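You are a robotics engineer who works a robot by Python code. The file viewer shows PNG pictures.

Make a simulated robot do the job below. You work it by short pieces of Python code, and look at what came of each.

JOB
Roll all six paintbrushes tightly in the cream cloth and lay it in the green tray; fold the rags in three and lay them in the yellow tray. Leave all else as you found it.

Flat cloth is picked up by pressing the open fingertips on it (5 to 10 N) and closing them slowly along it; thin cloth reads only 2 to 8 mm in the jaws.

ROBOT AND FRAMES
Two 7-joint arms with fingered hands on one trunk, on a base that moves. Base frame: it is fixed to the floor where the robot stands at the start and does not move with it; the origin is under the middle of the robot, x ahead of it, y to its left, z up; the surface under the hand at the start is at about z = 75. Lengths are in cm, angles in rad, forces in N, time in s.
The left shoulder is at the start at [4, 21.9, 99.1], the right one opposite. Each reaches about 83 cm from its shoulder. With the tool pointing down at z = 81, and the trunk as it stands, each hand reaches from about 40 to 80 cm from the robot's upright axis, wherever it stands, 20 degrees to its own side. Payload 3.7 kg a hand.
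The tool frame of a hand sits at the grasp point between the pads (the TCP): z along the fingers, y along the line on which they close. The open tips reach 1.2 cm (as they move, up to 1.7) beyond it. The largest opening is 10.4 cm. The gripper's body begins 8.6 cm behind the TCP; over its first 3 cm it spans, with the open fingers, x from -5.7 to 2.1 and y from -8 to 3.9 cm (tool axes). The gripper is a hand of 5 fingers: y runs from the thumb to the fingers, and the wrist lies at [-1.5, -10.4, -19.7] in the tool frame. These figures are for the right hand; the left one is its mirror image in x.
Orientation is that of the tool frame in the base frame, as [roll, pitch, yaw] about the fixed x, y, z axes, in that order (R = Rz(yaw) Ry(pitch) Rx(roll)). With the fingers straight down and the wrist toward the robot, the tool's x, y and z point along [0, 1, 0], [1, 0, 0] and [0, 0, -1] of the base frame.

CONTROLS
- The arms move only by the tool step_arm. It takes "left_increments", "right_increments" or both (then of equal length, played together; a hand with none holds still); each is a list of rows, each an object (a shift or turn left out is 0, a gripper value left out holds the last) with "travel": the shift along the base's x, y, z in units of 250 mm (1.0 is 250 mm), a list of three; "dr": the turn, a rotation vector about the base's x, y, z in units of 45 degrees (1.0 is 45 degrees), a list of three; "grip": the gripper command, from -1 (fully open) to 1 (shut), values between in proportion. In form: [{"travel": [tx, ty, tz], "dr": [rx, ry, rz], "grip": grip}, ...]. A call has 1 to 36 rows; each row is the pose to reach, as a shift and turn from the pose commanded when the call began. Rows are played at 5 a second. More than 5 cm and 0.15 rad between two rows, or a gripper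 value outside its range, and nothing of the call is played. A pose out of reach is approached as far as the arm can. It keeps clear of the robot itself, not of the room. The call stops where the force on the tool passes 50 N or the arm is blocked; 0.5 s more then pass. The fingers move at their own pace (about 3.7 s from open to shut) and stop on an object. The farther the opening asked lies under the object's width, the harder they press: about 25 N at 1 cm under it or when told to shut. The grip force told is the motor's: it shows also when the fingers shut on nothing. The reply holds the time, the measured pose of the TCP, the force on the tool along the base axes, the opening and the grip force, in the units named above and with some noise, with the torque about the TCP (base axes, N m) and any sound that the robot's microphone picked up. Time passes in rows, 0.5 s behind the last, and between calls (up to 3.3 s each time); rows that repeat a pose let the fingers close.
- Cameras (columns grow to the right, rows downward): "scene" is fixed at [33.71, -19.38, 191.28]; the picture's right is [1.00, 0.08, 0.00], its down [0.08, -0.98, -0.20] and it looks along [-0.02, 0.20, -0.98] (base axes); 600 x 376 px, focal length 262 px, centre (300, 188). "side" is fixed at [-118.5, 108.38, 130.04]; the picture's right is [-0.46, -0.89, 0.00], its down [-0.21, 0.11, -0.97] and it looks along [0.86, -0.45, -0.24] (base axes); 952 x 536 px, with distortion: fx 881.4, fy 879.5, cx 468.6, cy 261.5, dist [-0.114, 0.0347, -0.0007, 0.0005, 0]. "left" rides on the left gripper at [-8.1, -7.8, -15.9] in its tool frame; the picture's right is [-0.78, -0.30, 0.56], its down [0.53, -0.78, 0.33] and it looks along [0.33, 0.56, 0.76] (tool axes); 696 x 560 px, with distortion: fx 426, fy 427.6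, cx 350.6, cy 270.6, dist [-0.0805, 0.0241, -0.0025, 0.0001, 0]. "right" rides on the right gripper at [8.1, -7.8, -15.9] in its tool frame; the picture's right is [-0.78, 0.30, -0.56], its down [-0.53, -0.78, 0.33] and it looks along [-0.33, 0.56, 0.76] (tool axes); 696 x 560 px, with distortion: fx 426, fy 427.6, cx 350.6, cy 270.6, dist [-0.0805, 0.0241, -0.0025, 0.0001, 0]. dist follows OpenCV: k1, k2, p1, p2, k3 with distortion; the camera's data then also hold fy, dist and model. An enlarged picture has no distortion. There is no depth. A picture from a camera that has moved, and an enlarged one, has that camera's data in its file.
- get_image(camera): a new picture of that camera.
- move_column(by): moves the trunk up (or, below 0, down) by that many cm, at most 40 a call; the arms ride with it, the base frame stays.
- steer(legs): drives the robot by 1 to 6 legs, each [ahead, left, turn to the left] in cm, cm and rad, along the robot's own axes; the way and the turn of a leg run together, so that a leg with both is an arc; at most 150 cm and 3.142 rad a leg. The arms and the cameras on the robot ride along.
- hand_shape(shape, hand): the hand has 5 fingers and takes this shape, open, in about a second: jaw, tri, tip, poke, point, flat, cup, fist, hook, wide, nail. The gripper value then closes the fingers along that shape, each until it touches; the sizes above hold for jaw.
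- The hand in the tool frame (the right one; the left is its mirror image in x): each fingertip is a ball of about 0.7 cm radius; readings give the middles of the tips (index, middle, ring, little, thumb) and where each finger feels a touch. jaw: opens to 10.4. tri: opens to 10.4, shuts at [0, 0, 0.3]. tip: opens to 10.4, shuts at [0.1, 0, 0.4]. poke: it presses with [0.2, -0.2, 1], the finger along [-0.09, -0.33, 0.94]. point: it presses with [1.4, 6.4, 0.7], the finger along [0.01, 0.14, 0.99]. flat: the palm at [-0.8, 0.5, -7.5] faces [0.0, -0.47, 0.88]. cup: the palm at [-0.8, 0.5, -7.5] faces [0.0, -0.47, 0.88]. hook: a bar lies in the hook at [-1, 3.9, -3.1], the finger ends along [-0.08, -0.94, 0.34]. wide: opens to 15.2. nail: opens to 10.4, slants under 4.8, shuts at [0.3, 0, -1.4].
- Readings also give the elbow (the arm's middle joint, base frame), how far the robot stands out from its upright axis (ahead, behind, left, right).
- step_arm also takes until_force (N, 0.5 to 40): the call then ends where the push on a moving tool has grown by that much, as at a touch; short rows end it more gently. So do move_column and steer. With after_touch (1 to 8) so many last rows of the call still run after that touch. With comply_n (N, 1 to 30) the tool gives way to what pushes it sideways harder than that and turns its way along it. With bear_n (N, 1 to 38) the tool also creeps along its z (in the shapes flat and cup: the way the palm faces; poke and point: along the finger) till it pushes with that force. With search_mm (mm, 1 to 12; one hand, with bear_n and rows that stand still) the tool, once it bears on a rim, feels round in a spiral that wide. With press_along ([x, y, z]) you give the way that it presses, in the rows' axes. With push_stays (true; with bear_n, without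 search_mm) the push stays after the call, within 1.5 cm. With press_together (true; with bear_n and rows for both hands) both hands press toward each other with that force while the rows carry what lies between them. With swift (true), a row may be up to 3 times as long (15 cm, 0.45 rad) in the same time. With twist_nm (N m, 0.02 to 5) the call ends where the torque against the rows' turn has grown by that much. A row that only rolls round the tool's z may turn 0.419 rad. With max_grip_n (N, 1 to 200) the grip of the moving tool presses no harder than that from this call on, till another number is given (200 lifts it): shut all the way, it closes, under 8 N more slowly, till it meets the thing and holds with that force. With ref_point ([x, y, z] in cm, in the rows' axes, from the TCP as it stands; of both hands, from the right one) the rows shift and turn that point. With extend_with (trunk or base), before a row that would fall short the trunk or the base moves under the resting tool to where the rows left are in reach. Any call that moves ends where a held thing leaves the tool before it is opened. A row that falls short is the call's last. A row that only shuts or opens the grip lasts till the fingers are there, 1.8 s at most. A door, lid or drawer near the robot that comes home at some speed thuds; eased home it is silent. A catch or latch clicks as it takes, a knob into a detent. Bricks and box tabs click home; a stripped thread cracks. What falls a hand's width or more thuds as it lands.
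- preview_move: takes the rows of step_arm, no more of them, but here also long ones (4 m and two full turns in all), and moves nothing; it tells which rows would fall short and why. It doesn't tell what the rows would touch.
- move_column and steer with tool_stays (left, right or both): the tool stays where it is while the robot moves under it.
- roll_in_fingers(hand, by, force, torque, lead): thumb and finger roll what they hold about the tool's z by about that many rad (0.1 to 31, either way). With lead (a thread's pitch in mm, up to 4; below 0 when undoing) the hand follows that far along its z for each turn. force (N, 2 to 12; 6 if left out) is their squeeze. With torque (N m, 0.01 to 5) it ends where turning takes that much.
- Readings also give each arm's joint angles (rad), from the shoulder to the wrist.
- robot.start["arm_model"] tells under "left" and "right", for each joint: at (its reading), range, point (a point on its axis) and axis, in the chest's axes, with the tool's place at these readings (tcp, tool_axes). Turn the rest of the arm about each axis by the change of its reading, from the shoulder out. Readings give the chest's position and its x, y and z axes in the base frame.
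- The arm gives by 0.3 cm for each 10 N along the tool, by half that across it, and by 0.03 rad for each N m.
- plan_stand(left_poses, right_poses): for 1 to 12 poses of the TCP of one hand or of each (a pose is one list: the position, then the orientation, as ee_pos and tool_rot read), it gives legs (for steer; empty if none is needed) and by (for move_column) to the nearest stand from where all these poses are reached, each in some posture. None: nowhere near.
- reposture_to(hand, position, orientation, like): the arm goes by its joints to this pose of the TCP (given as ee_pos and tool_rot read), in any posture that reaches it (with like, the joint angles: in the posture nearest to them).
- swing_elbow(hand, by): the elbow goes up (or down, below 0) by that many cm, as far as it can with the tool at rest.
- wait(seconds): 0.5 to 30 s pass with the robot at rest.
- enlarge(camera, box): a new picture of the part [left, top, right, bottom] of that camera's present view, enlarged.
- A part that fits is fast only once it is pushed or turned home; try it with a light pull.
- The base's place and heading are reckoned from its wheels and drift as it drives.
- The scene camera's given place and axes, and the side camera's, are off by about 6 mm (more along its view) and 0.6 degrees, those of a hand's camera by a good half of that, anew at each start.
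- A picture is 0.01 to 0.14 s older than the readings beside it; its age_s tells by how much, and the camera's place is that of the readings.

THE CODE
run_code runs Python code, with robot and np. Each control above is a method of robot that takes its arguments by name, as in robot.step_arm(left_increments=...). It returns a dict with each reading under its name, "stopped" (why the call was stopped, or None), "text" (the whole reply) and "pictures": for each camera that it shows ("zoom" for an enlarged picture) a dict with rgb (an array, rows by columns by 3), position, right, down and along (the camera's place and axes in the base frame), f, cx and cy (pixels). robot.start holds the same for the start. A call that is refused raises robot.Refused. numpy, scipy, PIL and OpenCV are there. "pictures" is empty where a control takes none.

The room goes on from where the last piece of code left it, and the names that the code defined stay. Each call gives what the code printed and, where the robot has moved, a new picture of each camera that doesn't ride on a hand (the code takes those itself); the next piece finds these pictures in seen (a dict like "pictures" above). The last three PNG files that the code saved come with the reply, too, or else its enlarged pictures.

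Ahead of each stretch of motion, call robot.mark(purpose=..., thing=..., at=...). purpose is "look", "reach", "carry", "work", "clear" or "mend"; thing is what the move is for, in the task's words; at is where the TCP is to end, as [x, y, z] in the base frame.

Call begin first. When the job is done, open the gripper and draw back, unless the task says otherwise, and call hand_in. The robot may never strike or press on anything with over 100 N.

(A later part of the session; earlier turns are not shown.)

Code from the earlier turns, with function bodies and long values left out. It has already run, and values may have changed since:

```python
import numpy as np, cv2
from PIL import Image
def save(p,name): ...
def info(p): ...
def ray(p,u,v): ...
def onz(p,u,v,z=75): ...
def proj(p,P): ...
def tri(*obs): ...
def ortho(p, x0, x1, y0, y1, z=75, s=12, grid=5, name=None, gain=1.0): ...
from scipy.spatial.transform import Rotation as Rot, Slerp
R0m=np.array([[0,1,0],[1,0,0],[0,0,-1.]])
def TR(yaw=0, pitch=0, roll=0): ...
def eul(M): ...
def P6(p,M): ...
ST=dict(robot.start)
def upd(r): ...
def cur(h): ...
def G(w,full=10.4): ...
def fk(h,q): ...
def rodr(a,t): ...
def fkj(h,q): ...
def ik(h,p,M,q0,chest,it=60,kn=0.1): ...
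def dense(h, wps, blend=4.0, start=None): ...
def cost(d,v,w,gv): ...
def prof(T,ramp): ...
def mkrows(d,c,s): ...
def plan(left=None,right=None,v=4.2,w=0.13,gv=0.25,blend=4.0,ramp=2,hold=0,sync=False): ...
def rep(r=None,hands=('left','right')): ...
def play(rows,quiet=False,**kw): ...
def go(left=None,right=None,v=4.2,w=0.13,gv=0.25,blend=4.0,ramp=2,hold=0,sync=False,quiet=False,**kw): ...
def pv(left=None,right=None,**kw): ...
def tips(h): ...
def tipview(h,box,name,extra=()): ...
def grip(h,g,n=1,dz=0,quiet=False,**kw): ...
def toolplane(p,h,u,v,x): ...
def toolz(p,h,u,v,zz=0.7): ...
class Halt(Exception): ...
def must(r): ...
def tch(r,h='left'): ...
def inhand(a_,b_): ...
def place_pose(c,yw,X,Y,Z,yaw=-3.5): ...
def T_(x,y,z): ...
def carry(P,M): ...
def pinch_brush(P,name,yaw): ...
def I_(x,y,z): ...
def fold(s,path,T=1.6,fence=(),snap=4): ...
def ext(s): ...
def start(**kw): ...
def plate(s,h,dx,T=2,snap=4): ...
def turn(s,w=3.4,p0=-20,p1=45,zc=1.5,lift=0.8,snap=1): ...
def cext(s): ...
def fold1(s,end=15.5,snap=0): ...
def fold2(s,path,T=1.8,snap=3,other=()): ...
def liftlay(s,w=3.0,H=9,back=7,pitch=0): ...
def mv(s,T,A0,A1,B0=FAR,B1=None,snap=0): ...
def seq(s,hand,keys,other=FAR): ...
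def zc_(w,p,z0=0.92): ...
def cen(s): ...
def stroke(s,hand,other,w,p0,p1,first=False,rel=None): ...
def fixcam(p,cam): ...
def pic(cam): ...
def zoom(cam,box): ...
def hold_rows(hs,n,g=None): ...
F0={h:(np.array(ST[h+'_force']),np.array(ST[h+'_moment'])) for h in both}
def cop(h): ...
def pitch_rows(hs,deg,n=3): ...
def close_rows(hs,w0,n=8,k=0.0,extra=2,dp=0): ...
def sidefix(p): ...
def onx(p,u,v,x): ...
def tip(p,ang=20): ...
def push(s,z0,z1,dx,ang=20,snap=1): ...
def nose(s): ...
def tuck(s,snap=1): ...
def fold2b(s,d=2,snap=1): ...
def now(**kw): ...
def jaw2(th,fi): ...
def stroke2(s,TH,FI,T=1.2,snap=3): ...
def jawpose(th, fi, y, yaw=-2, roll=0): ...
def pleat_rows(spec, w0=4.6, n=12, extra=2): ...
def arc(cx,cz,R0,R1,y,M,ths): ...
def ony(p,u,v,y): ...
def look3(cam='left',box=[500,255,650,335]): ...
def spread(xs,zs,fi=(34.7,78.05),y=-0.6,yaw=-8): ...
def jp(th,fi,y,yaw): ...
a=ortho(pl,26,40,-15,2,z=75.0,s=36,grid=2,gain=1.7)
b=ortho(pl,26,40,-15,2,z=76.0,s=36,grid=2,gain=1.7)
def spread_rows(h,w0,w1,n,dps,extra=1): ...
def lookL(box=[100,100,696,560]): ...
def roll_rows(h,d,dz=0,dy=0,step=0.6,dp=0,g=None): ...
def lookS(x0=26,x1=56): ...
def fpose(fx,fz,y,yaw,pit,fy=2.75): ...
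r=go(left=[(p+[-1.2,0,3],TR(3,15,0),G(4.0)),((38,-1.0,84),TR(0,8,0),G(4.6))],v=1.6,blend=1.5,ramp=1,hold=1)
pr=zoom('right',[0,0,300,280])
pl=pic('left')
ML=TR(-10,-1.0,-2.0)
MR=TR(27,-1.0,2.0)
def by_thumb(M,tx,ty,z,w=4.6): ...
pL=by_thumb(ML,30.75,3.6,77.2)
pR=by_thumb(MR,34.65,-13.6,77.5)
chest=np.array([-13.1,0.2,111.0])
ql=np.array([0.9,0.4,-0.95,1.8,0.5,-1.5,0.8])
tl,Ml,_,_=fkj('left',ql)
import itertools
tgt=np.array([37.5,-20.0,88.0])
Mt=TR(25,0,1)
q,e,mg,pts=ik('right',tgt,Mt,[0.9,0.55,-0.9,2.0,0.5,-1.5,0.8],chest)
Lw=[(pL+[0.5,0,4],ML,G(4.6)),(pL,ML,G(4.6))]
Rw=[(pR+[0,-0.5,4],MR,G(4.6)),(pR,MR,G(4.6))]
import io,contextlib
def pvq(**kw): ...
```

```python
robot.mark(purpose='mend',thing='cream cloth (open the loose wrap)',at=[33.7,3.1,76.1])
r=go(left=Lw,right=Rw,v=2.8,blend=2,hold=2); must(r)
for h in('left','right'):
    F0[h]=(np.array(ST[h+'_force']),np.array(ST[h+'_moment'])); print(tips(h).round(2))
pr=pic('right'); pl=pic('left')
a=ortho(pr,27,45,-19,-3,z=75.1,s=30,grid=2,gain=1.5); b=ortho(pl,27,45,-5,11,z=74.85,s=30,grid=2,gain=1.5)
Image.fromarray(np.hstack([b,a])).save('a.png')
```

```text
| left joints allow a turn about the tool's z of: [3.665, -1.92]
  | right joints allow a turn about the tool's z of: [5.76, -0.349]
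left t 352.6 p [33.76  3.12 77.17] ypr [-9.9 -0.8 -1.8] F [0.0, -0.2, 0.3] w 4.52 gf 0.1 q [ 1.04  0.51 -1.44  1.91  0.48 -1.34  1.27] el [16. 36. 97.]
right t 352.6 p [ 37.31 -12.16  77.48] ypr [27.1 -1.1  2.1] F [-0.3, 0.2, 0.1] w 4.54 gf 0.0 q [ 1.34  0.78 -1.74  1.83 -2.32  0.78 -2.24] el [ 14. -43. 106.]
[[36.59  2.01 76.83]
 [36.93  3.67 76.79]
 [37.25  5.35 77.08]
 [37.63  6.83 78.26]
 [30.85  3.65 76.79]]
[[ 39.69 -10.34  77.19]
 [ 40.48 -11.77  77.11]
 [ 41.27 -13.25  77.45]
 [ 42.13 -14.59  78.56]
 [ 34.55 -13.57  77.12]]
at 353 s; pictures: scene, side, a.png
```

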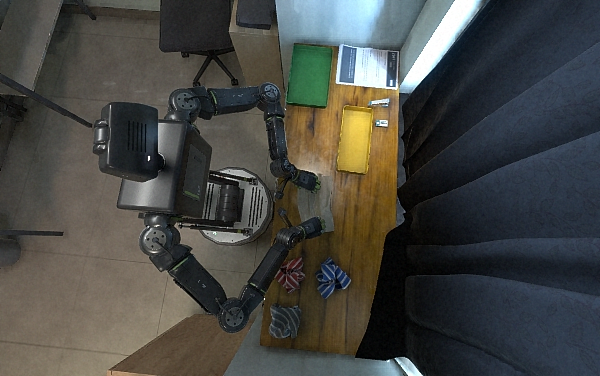

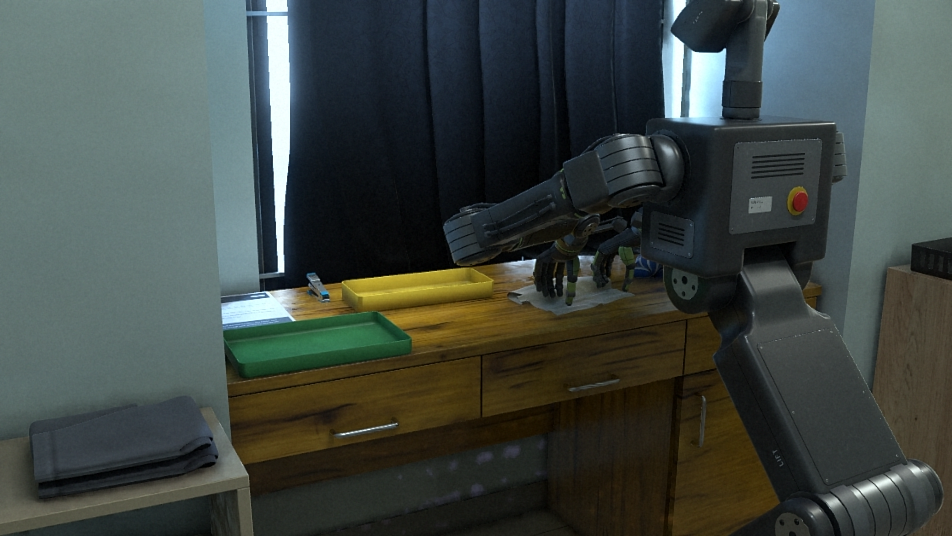

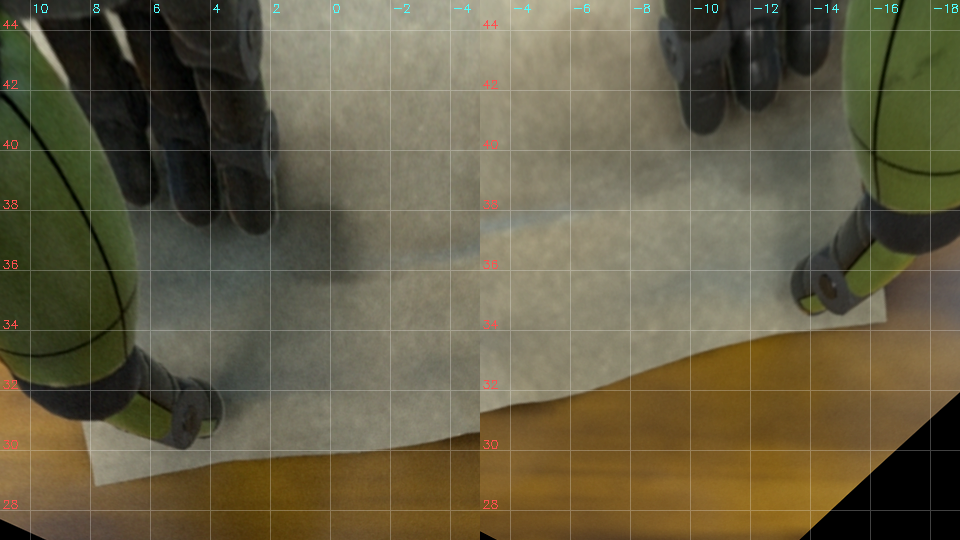

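```python
r=go(left=[((33.2,3.15,76.6),ML,G(4.6)),((33.2,3.15,76.1),ML,G(4.6))],right=[((37.3,-12.2,76.9),MR,G(4.6)),((37.3,-12.2,76.4),MR,G(4.6))],v=0.6,ramp=1,blend=0.2,quiet=True); must(r)
r=play(hold_rows(['left','right'],4),bear_n=7.5); must(r)
ok=True
for h in('left','right'):
    c,F=cop(h); print(h,c,F); tch(r,h); ok&=bool(F[2]>5 and abs(c[1])<2.4)
print(ok)
if ok:
    dl=cur('left')[1][:,1]*1.5; dr_=cur('right')[1][:,1]*1.5; dl[2]=0; dr_[2]=0
    r=play(pleat_rows({'left':(dl+[0,0.3,0],0.3),'right':(dr_+[0,-0.3,0],0.3)}),bear_n=7.5,max_grip_n=8); must(r)
    r=play(hold_rows(['left','right'],3,1.0),bear_n=3,max_grip_n=15)
    for h in('left','right'): tch(r,h)
def lookH(box=[200,160,520,480],gain=1.5,name='b.png'):
    a=zoom('left',box); b=zoom('right',[696-box[2],box[1],696-box[0],box[3]])
    Image.fromarray(np.clip(np.hstack([a['rgb'],b['rgb']]).astype(float)*gain,0,255).astype(np.uint8)).save(name)
def lookSide(box=[490,250,650,330],gain=1.6,name='a.png'):
    s=zoom('side',box); Image.fromarray(np.clip(np.asarray(s['rgb']).astype(float)*gain,0,255).astype(np.uint8)).save(name); return sidefix(s)
lookH(); lookSide();
```

```text
| left joints allow a turn about the tool's z of: [3.665, -1.92]
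  | right joints allow a turn about the tool's z of: [6.283, -0.349]
left t 355.2 p [33.25  3.13 76.08] ypr [-10.   -1.1  -2.2] F [-0.3, 0.2, 8.9] w 4.52 gf 0.0 q [ 1.01  0.51 -1.45  1.91  0.44 -1.32  1.28] el [15. 36. 96.]
right t 355.2 p [ 37.33 -12.15  76.42] ypr [27.2 -1.2  2. ] F [-1.0, -0.2, 7.8] w 4.63 gf 0.0 q [ 1.32  0.77 -1.74  1.8  -2.34  0.76 -2.24] el [ 14. -43. 105.]
left [-0.13 -3.13] [-0.3  0.4  8.6]
  tips [[-0.59, 2.97, 0.4], [1.1, 3.02, 0.39], [2.8, 3.05, 0.04], [4.29, 3.19, -1.18], [0.01, -3.09, 0.34]] touch None
right [-0.27 -1.63] [-0.7 -0.4  7.7]
  tips [[0.53, 2.94, 0.37], [-1.11, 2.99, 0.39], [-2.78, 3.03, -0.01], [-4.32, 3.21, -1.18], [-0.01, -3.1, 0.3]] touch None
False
at 355 s; pictures: scene, side, b.png, a.png
```

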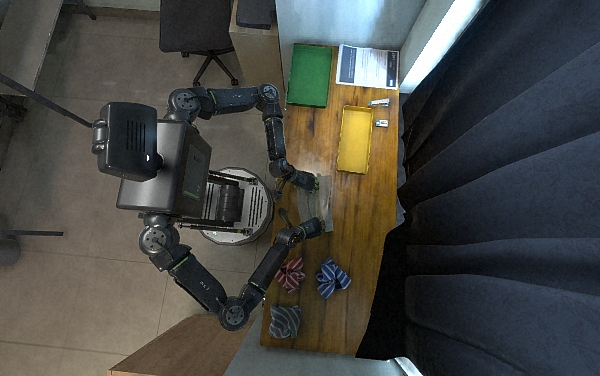

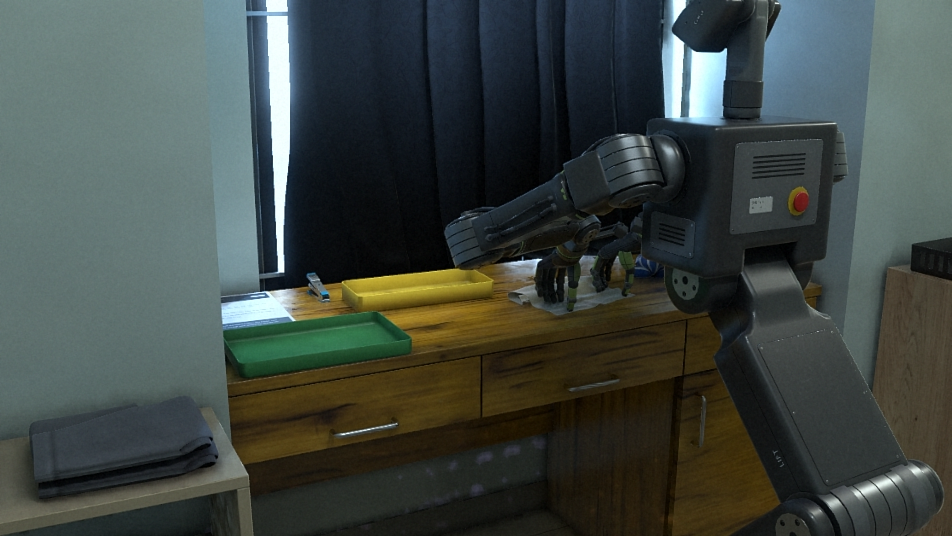

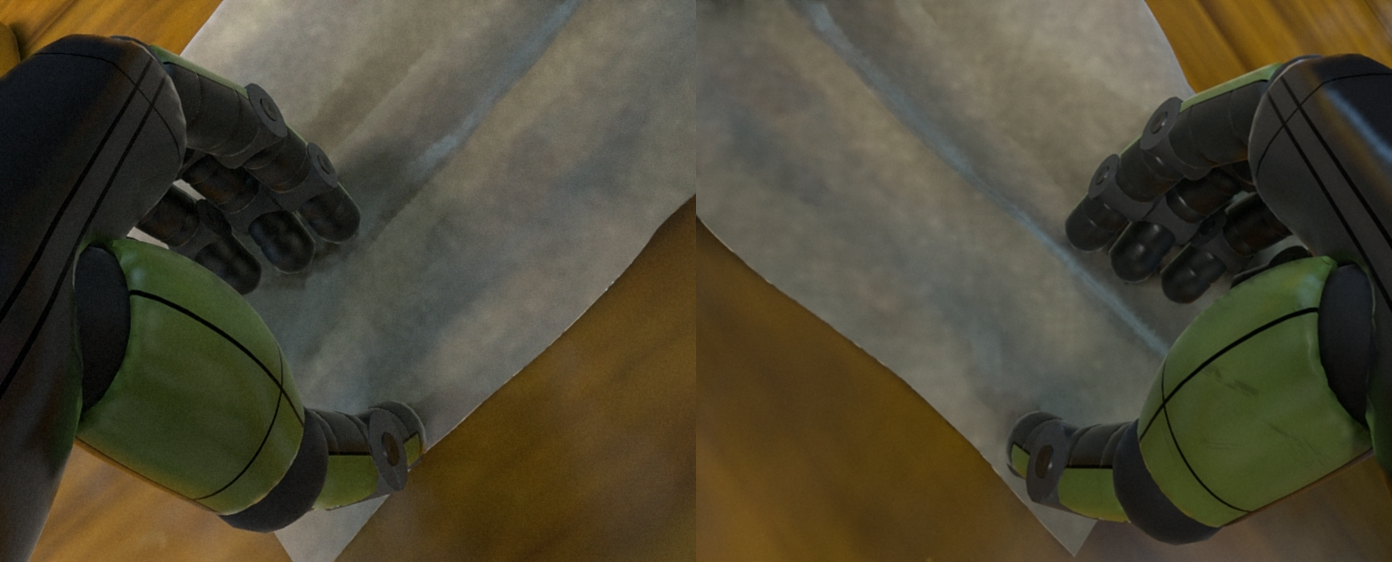

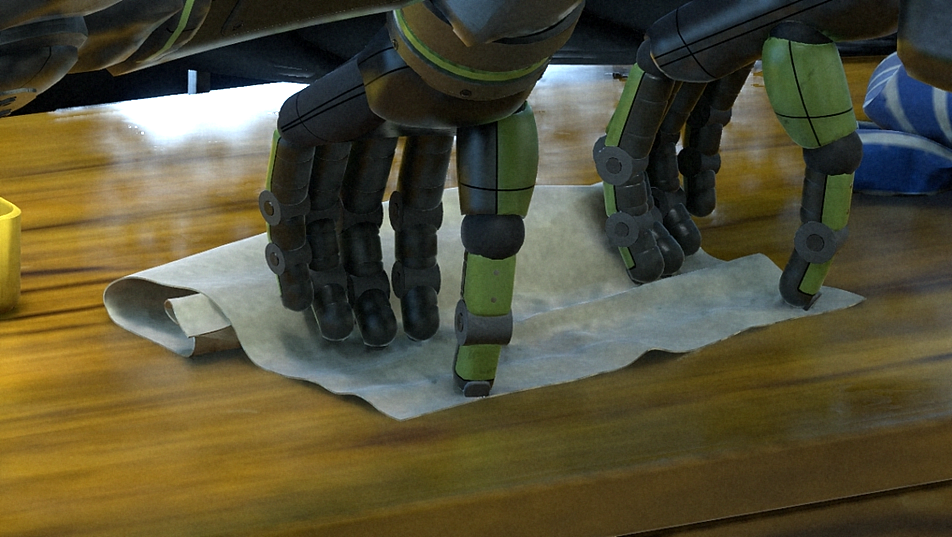

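```python
dl=cur('left')[1][:,1]*1.5; dr_=cur('right')[1][:,1]*1.5; dl[2]=0; dr_[2]=0
r=play(pleat_rows({'left':(dl+[0,0.3,0],0.8),'right':(dr_+[0,-0.3,0],0.3)}),bear_n=7.5,max_grip_n=8); must(r)
r=play(hold_rows(['left','right'],3,1.0),bear_n=3,max_grip_n=15)
for h in('left','right'): tch(r,h)
lookH(); lookSide();
```

```text
| left joints allow a turn about the tool's z of: [3.491, -2.094]
  | right joints allow a turn about the tool's z of: [3.316, -0.349]
left t 358.5 p [34.79  3.02 75.73] ypr [-10.1  -0.8  -2.5] F [0.9, -2.0, 7.2] w 1.46 gf 7.4 q [ 1.02  0.5  -1.44  1.84  0.47 -1.28  1.25] el [15. 35. 96.]
right t 358.5 p [ 38.72 -11.61  76.19] ypr [27.3 -1.   1.8] F [0.0, 1.8, 7.5] w 1.1 gf 7.6 q [ 1.32  0.73 -1.74  1.74 -2.31  0.74 -2.27] el [ 15. -42. 105.]
  | left joints allow a turn about the tool's z of: [3.491, -2.094]
  | right joints allow a turn about the tool's z of: [3.316, -0.349]
left t 359.6 p [34.76  3.06 75.82] ypr [-10.1  -0.7  -2.5] F [-0.2, -2.0, 4.9] w 0.85 gf 15.2 q [ 1.02  0.5  -1.44  1.85  0.47 -1.28  1.25] el [16. 35. 96.]
right t 359.6 p [ 38.69 -11.69  76.28] ypr [27.3 -0.8  1.9] F [-0.2, 1.1, 4.3] w 0.58 gf 15.3 q [ 1.33  0.74 -1.74  1.74 -2.3   0.75 -2.28] el [ 15. -42. 105.]
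  tips [[-0.62, 0.88, 0.31], [1.12, 0.98, 0.17], [2.85, 0.73, 0.01], [4.31, 0.9, -1.19], [-0.15, -0.46, -0.03]] touch None
  tips [[0.61, 0.91, 0.26], [-1.12, 0.7, 0.31], [-2.78, 0.55, 0.03], [-4.24, 0.71, -1.2], [0.14, -0.26, -0.09]] touch None
at 360 s; pictures: scene, side, b.png, a.png
```

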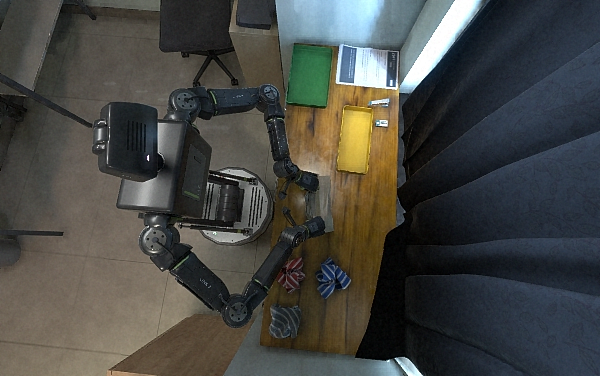

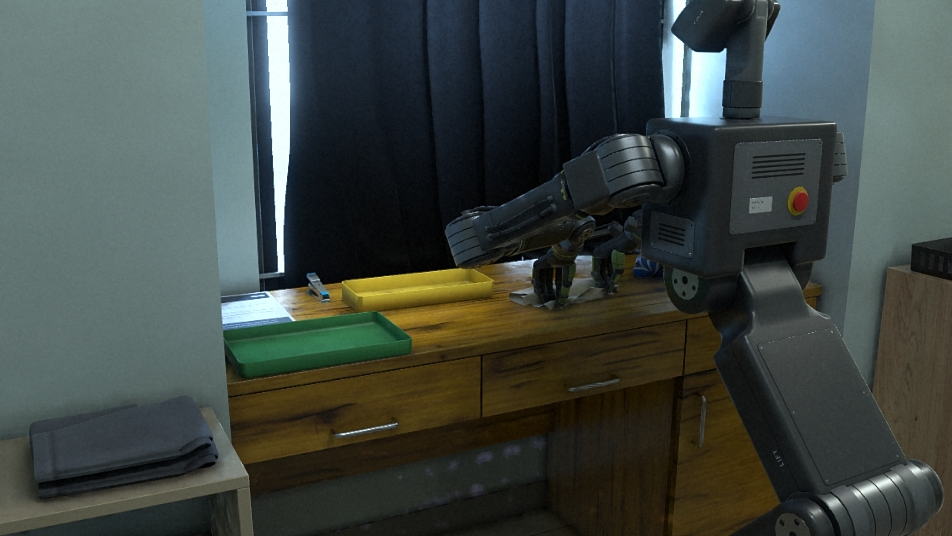

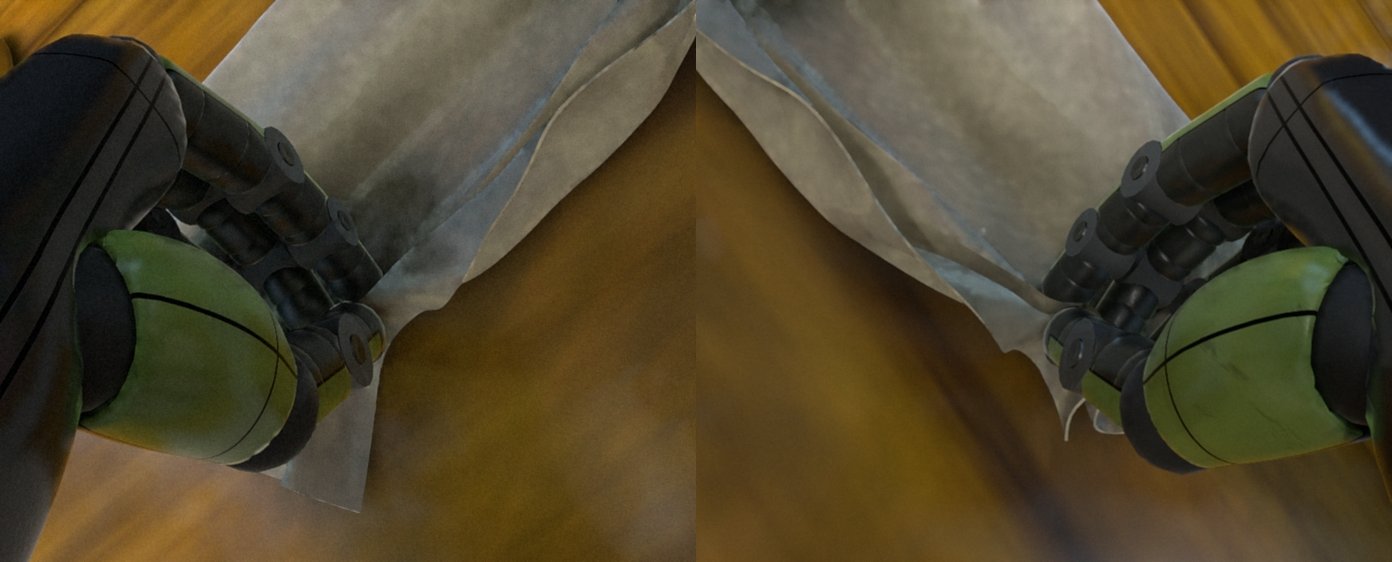

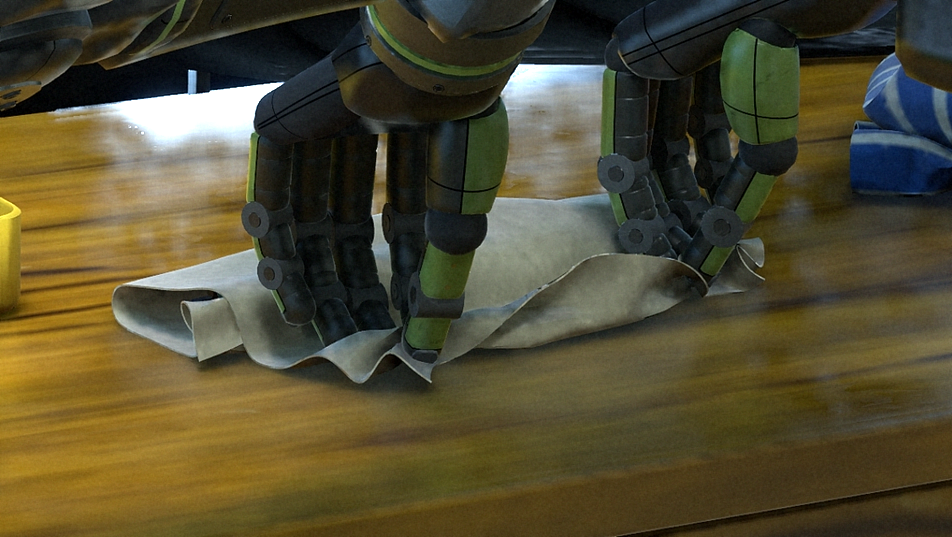

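```python
robot.mark(purpose='mend',thing='cream cloth (open the loose wrap)',at=[49.0,3.6,85.0])
Lw=[((35.8,3.1,79.0),ML,1),((40,3.2,83),ML,1),((45,3.4,85),TR(-10,-3,-2),1),((49,3.6,84.6),TR(-11,-4,-2),1)]
Rw=[((39.3,-11.8,79.3),MR,1),((42.7,-11.9,83.2),TR(26,-2,2),1),((47.3,-11.8,85.2),TR(24,-3,2),1),((51.2,-11.7,84.8),TR(22,-4,1),1)]
r=go(left=Lw,right=Rw,v=1.6,blend=2,sync=True,hold=1); must(r)
lookH([60,100,696,560],1.4); lookSide([480,230,650,330]);
p=zoom('scene',[275,165,365,235]); ortho(p,30,60,-18,18,z=76.0,s=24,grid=2,name='c.png',gain=1.5);
```

```text
| left joints allow a turn about the tool's z of: [1.396, -1.571]
  | right joints allow a turn about the tool's z of: [1.92, -0.175]
left t 363.8 p [48.94  3.68 84.38] ypr [-11.1  -3.5  -1.7] F [0.1, -1.8, 0.3] w 0.04 gf 14.9 q [ 1.24  0.36 -1.3   1.39  0.73 -1.14  0.88] el [ 20.  31. 102.]
right t 363.8 p [ 51.21 -11.89  84.54] ypr [21.9 -3.8  1.3] F [-0.1, 1.7, 0.0] w 0.43 gf 15.2 q [ 1.48  0.55 -1.66  1.32 -1.96  0.76 -2.57] el [ 19. -37. 108.]
at 364 s; pictures: scene, side, b.png, a.png, c.png
```

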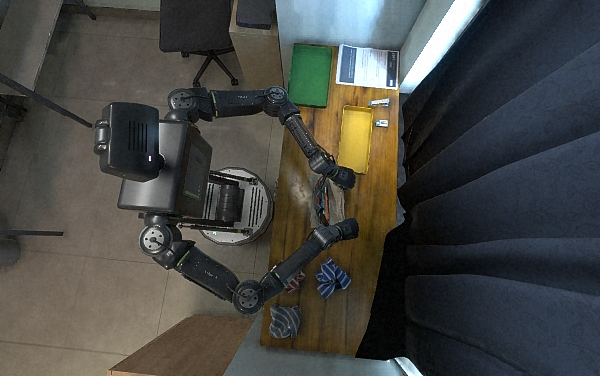

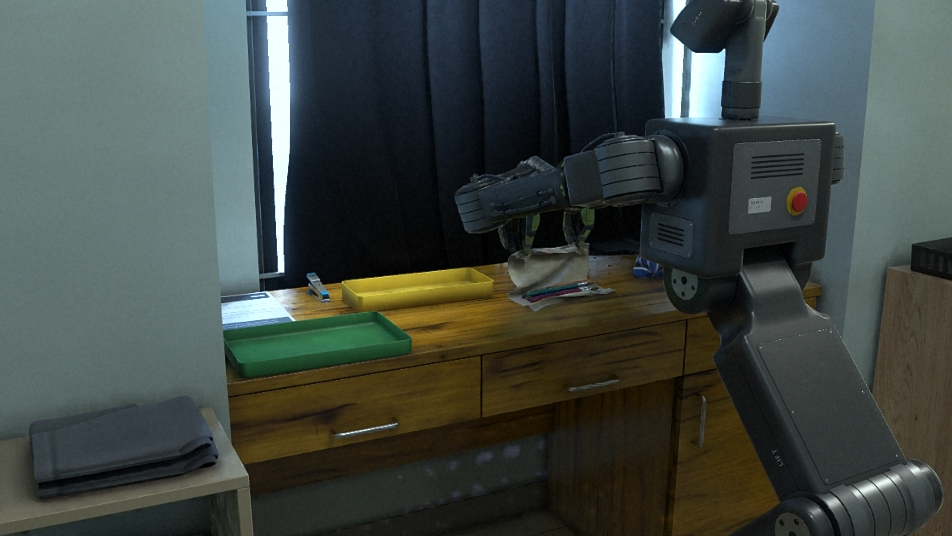

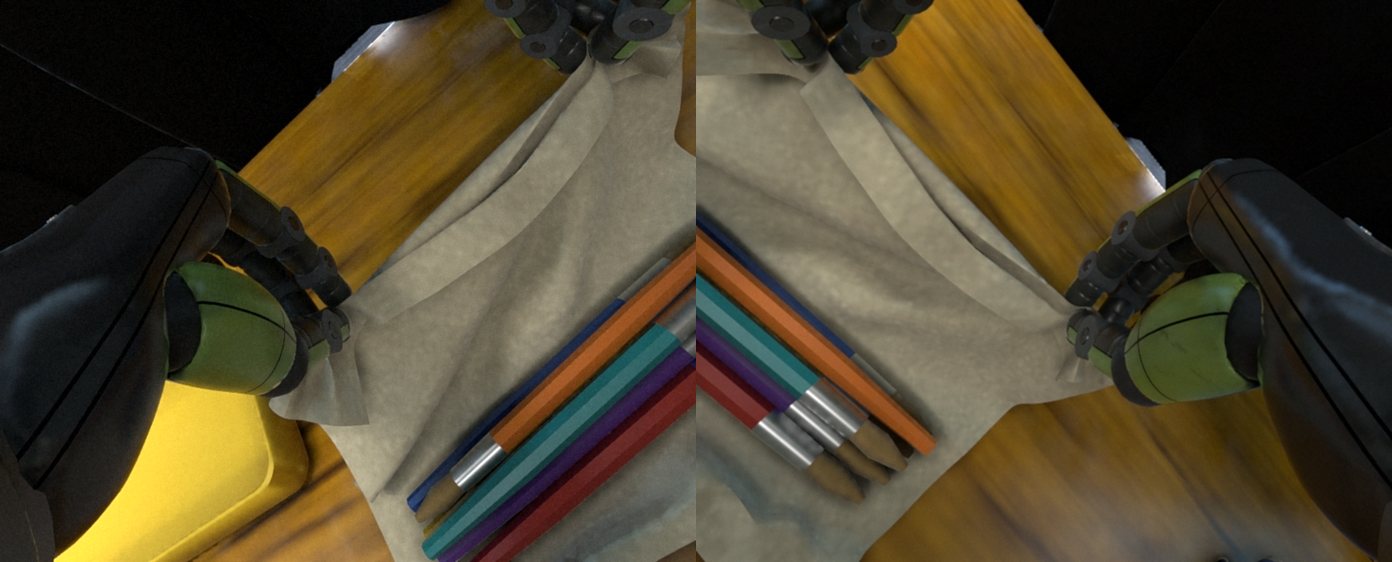

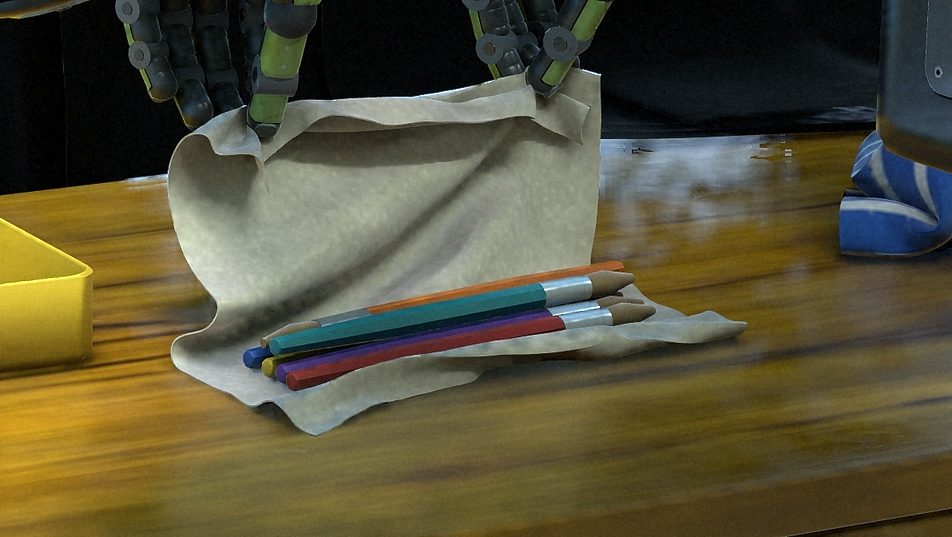

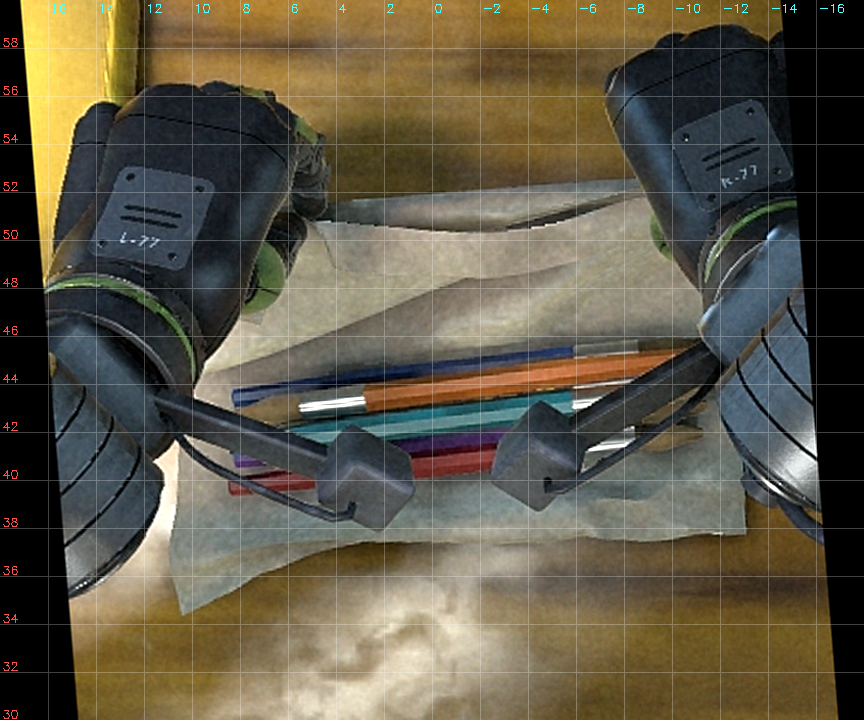

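```python
sf=lookSide([515,275,620,315],1.9)
pr=pic('right'); pl=pic('left')
a=ortho(pr,32,50,-16,14,z=75.3,s=28,grid=2,gain=1.5); b=ortho(pl,32,50,-16,14,z=75.1,s=28,grid=2,gain=1.5)
Image.fromarray(np.vstack([b,a])).save('b.png')
p=zoom('scene',[295,172,335,232]); ortho(p,32,48,-15,13,z=75.3,s=32,grid=2,name='c.png',gain=1.6);
```

```text
at 364 s; pictures: a.png, b.png, c.png
```

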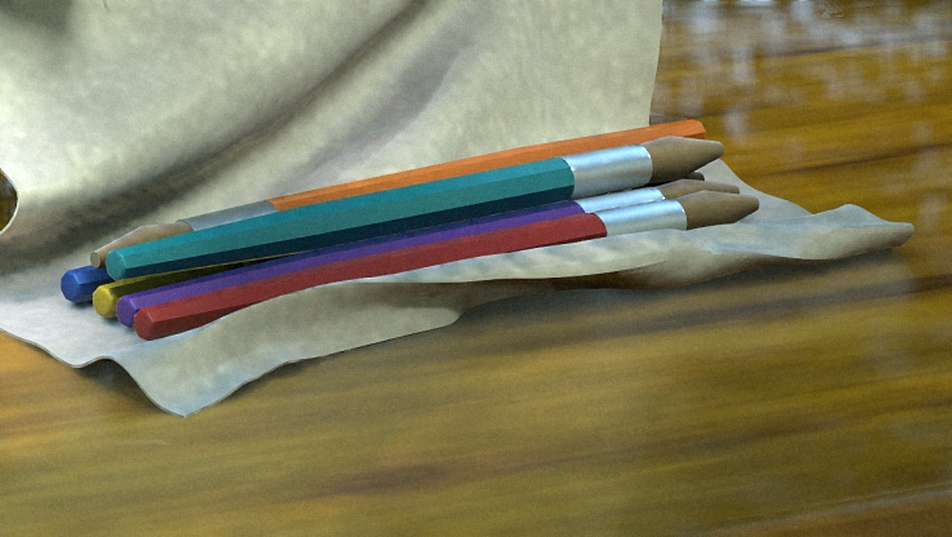

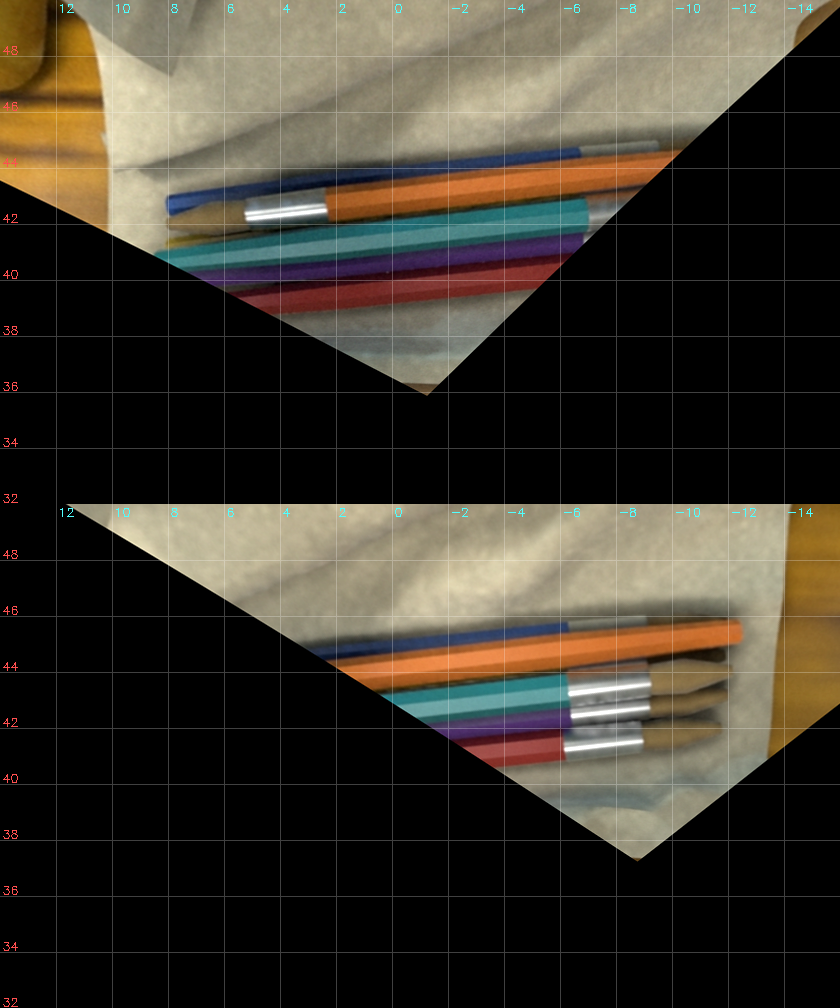

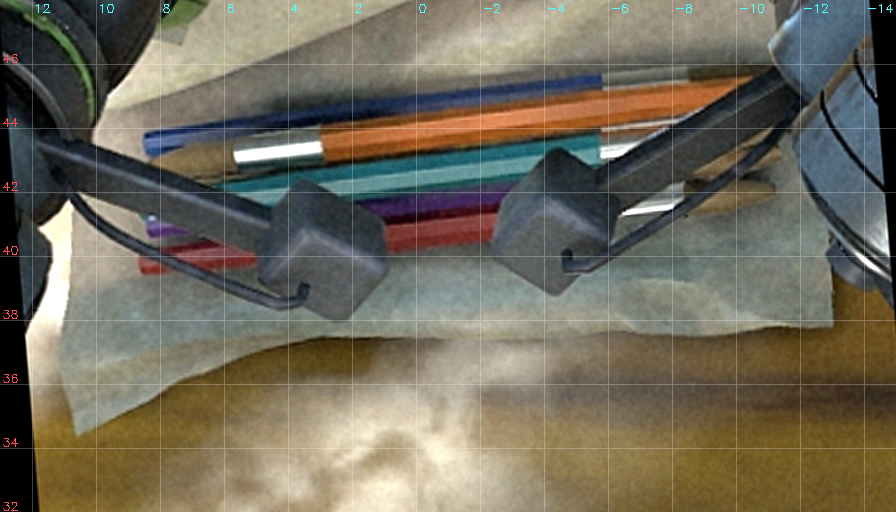

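```python
robot.mark(purpose='mend',thing='cream cloth (open the loose wrap)',at=[56.5,3.7,77.0])
ML2=TR(-12,-8,-2); MR2=TR(18,-7,0)
Lw=[((53.3,3.7,82),TR(-11,-6,-2),1),((56.4,3.7,77.2),ML2,1)]
Rw=[((55.2,-11.8,82),TR(20,-6,0.5),1),((57.9,-11.8,77.6),MR2,1)]
print(pvq(left=Lw+[((54,3,81),ML2,-0.5),((37.5,-1.5,81),TR(-18,0,0),0),((37.5,-1.5,76.5),TR(-18,0,0),0),((43,-1.2,81),TR(-20,0,0),1),((49.5,-1,78),TR(-22,10,0),1)],right=Rw+[(Rw[-1][0],MR2,1)]*5,sync=True))
r=go(left=Lw,right=Rw,v=1.5,blend=2,sync=True,hold=1); must(r)
lookH([60,100,696,560],1.4); lookSide([470,240,640,330]);
p=zoom('scene',[275,165,375,235]); ortho(p,32,64,-18,18,z=76.0,s=22,grid=2,name='c.png',gain=1.5);
```

```text
21 rows: every row is in reach
  | left joints allow a turn about the tool's z of: [0.349, -0.873]
  | right joints allow a turn about the tool's z of: [1.047, 0.0]
left t 366.7 p [56.43  3.75 77.17] ypr [-12.   -8.   -2.3] F [-0.1, -0.7, 0.3] w 0.04 gf 14.8 q [ 1.18  0.18 -1.32  0.89  0.72 -0.76  0.7 ] el [ 20.  26. 100.]
right t 366.7 p [ 57.92 -11.79  77.56] ypr [17.8 -7.1 -0.2] F [-0.6, 1.2, 0.4] w 0.43 gf 14.9 q [ 1.34  0.31 -1.66  0.84 -1.94  0.57 -2.71] el [ 21. -30. 104.]
at 367 s; pictures: scene, side, b.png, a.png, c.png
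```

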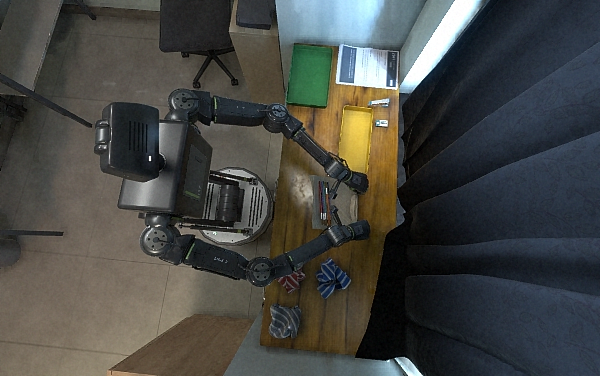

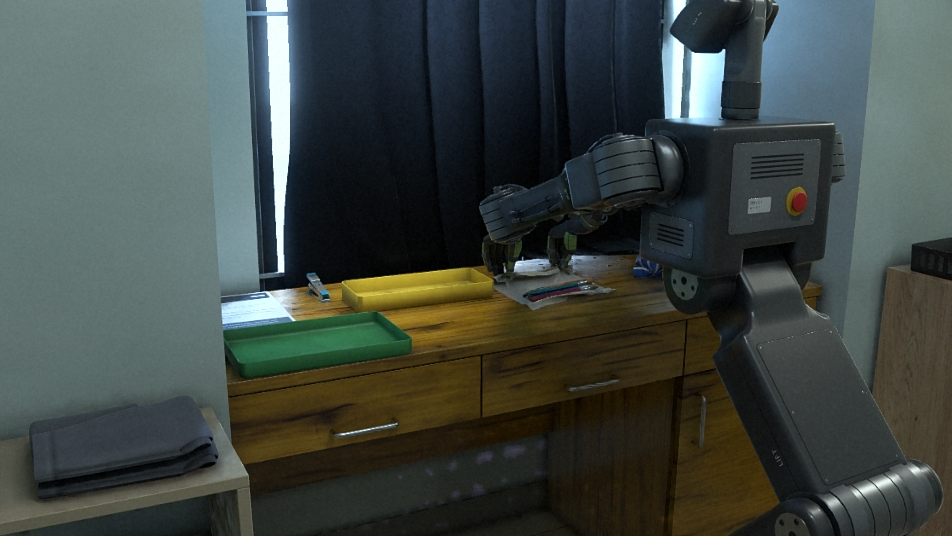

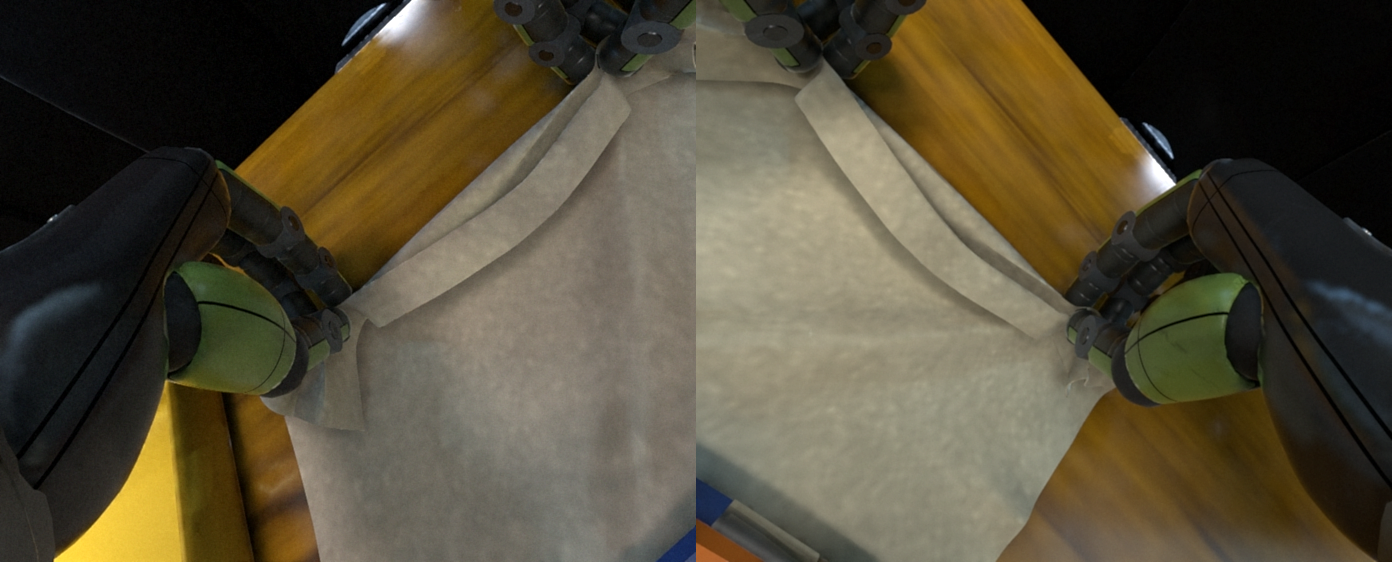

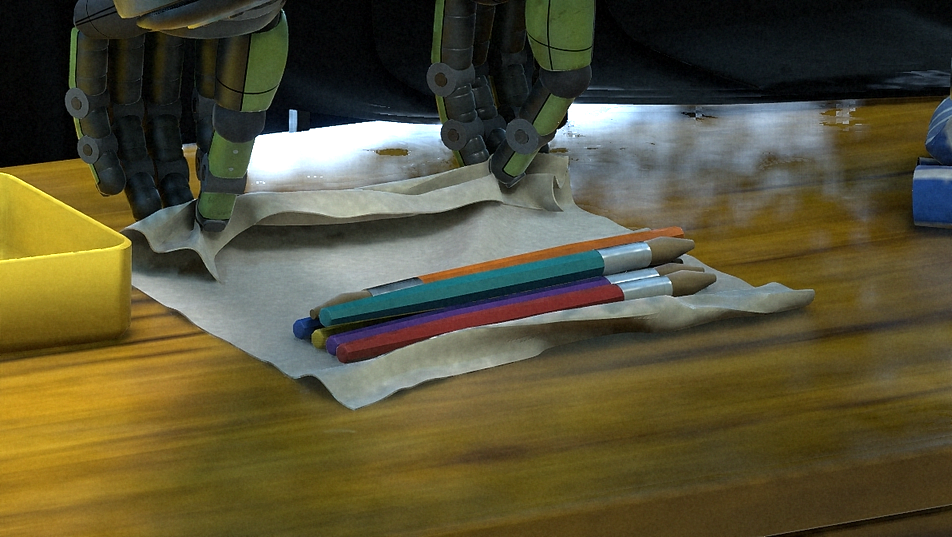

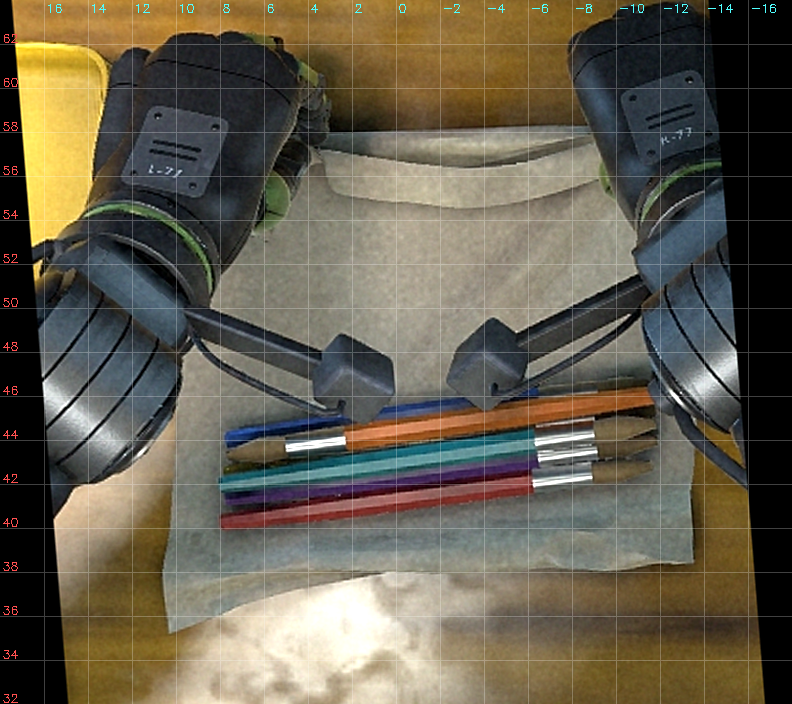

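```python
robot.mark(purpose='mend',thing='cream cloth (short flap)',at=[37.5,-2.5,76.2])
p,M=cur('left')
r=go(left=[(p+M[:,1]*0.4,M,G(2.0))],v=0.5,gv=0.14,ramp=1,hold=1,quiet=True); must(r)
Mn=TR(-3,-1,-1)
r=go(left=[(p+[0,0,3.5],M,G(2.2)),((48,1.5,83),TR(-14,-5,-2),G(2.2)),((38,-2.3,82),TR(-5,-1,-1),G(2.2)),((37.4,-2.6,78.6),Mn,G(2.2))],v=3.0,blend=2.5,hold=2); must(r)
F0['left']=(np.array(ST['left_force']),np.array(ST['left_moment']))
print(tips('left').round(2))
pl=pic('left'); Image.fromarray(np.clip(np.asarray(pl['rgb']).astype(float)*1.4,0,255).astype(np.uint8)).save('b.png')
sf=lookSide([490,255,630,325],1.8)
p=zoom('scene',[275,165,375,235]); ortho(p,32,64,-18,18,z=76.0,s=22,grid=2,name='c.png',gain=1.5);
```

```text
| left joints allow a turn about the tool's z of: [2.618, -1.745]
left t 370.9 p [37.31 -2.65 78.55] ypr [-3.1 -1.2 -0.7] F [0.2, 0.1, 0.5] w 2.21 gf 0.0 q [ 1.1   0.26 -1.43  1.68  0.48 -1.45  1.34] el [19. 28. 97.]
[[39.04 -3.37 78.11]
 [39.14 -1.63 78.17]
 [39.26  0.11 78.55]
 [39.6   1.53 79.82]
 [35.52 -2.54 78.23]]
at 371 s; pictures: scene, side, b.png, a.png, c.png
```

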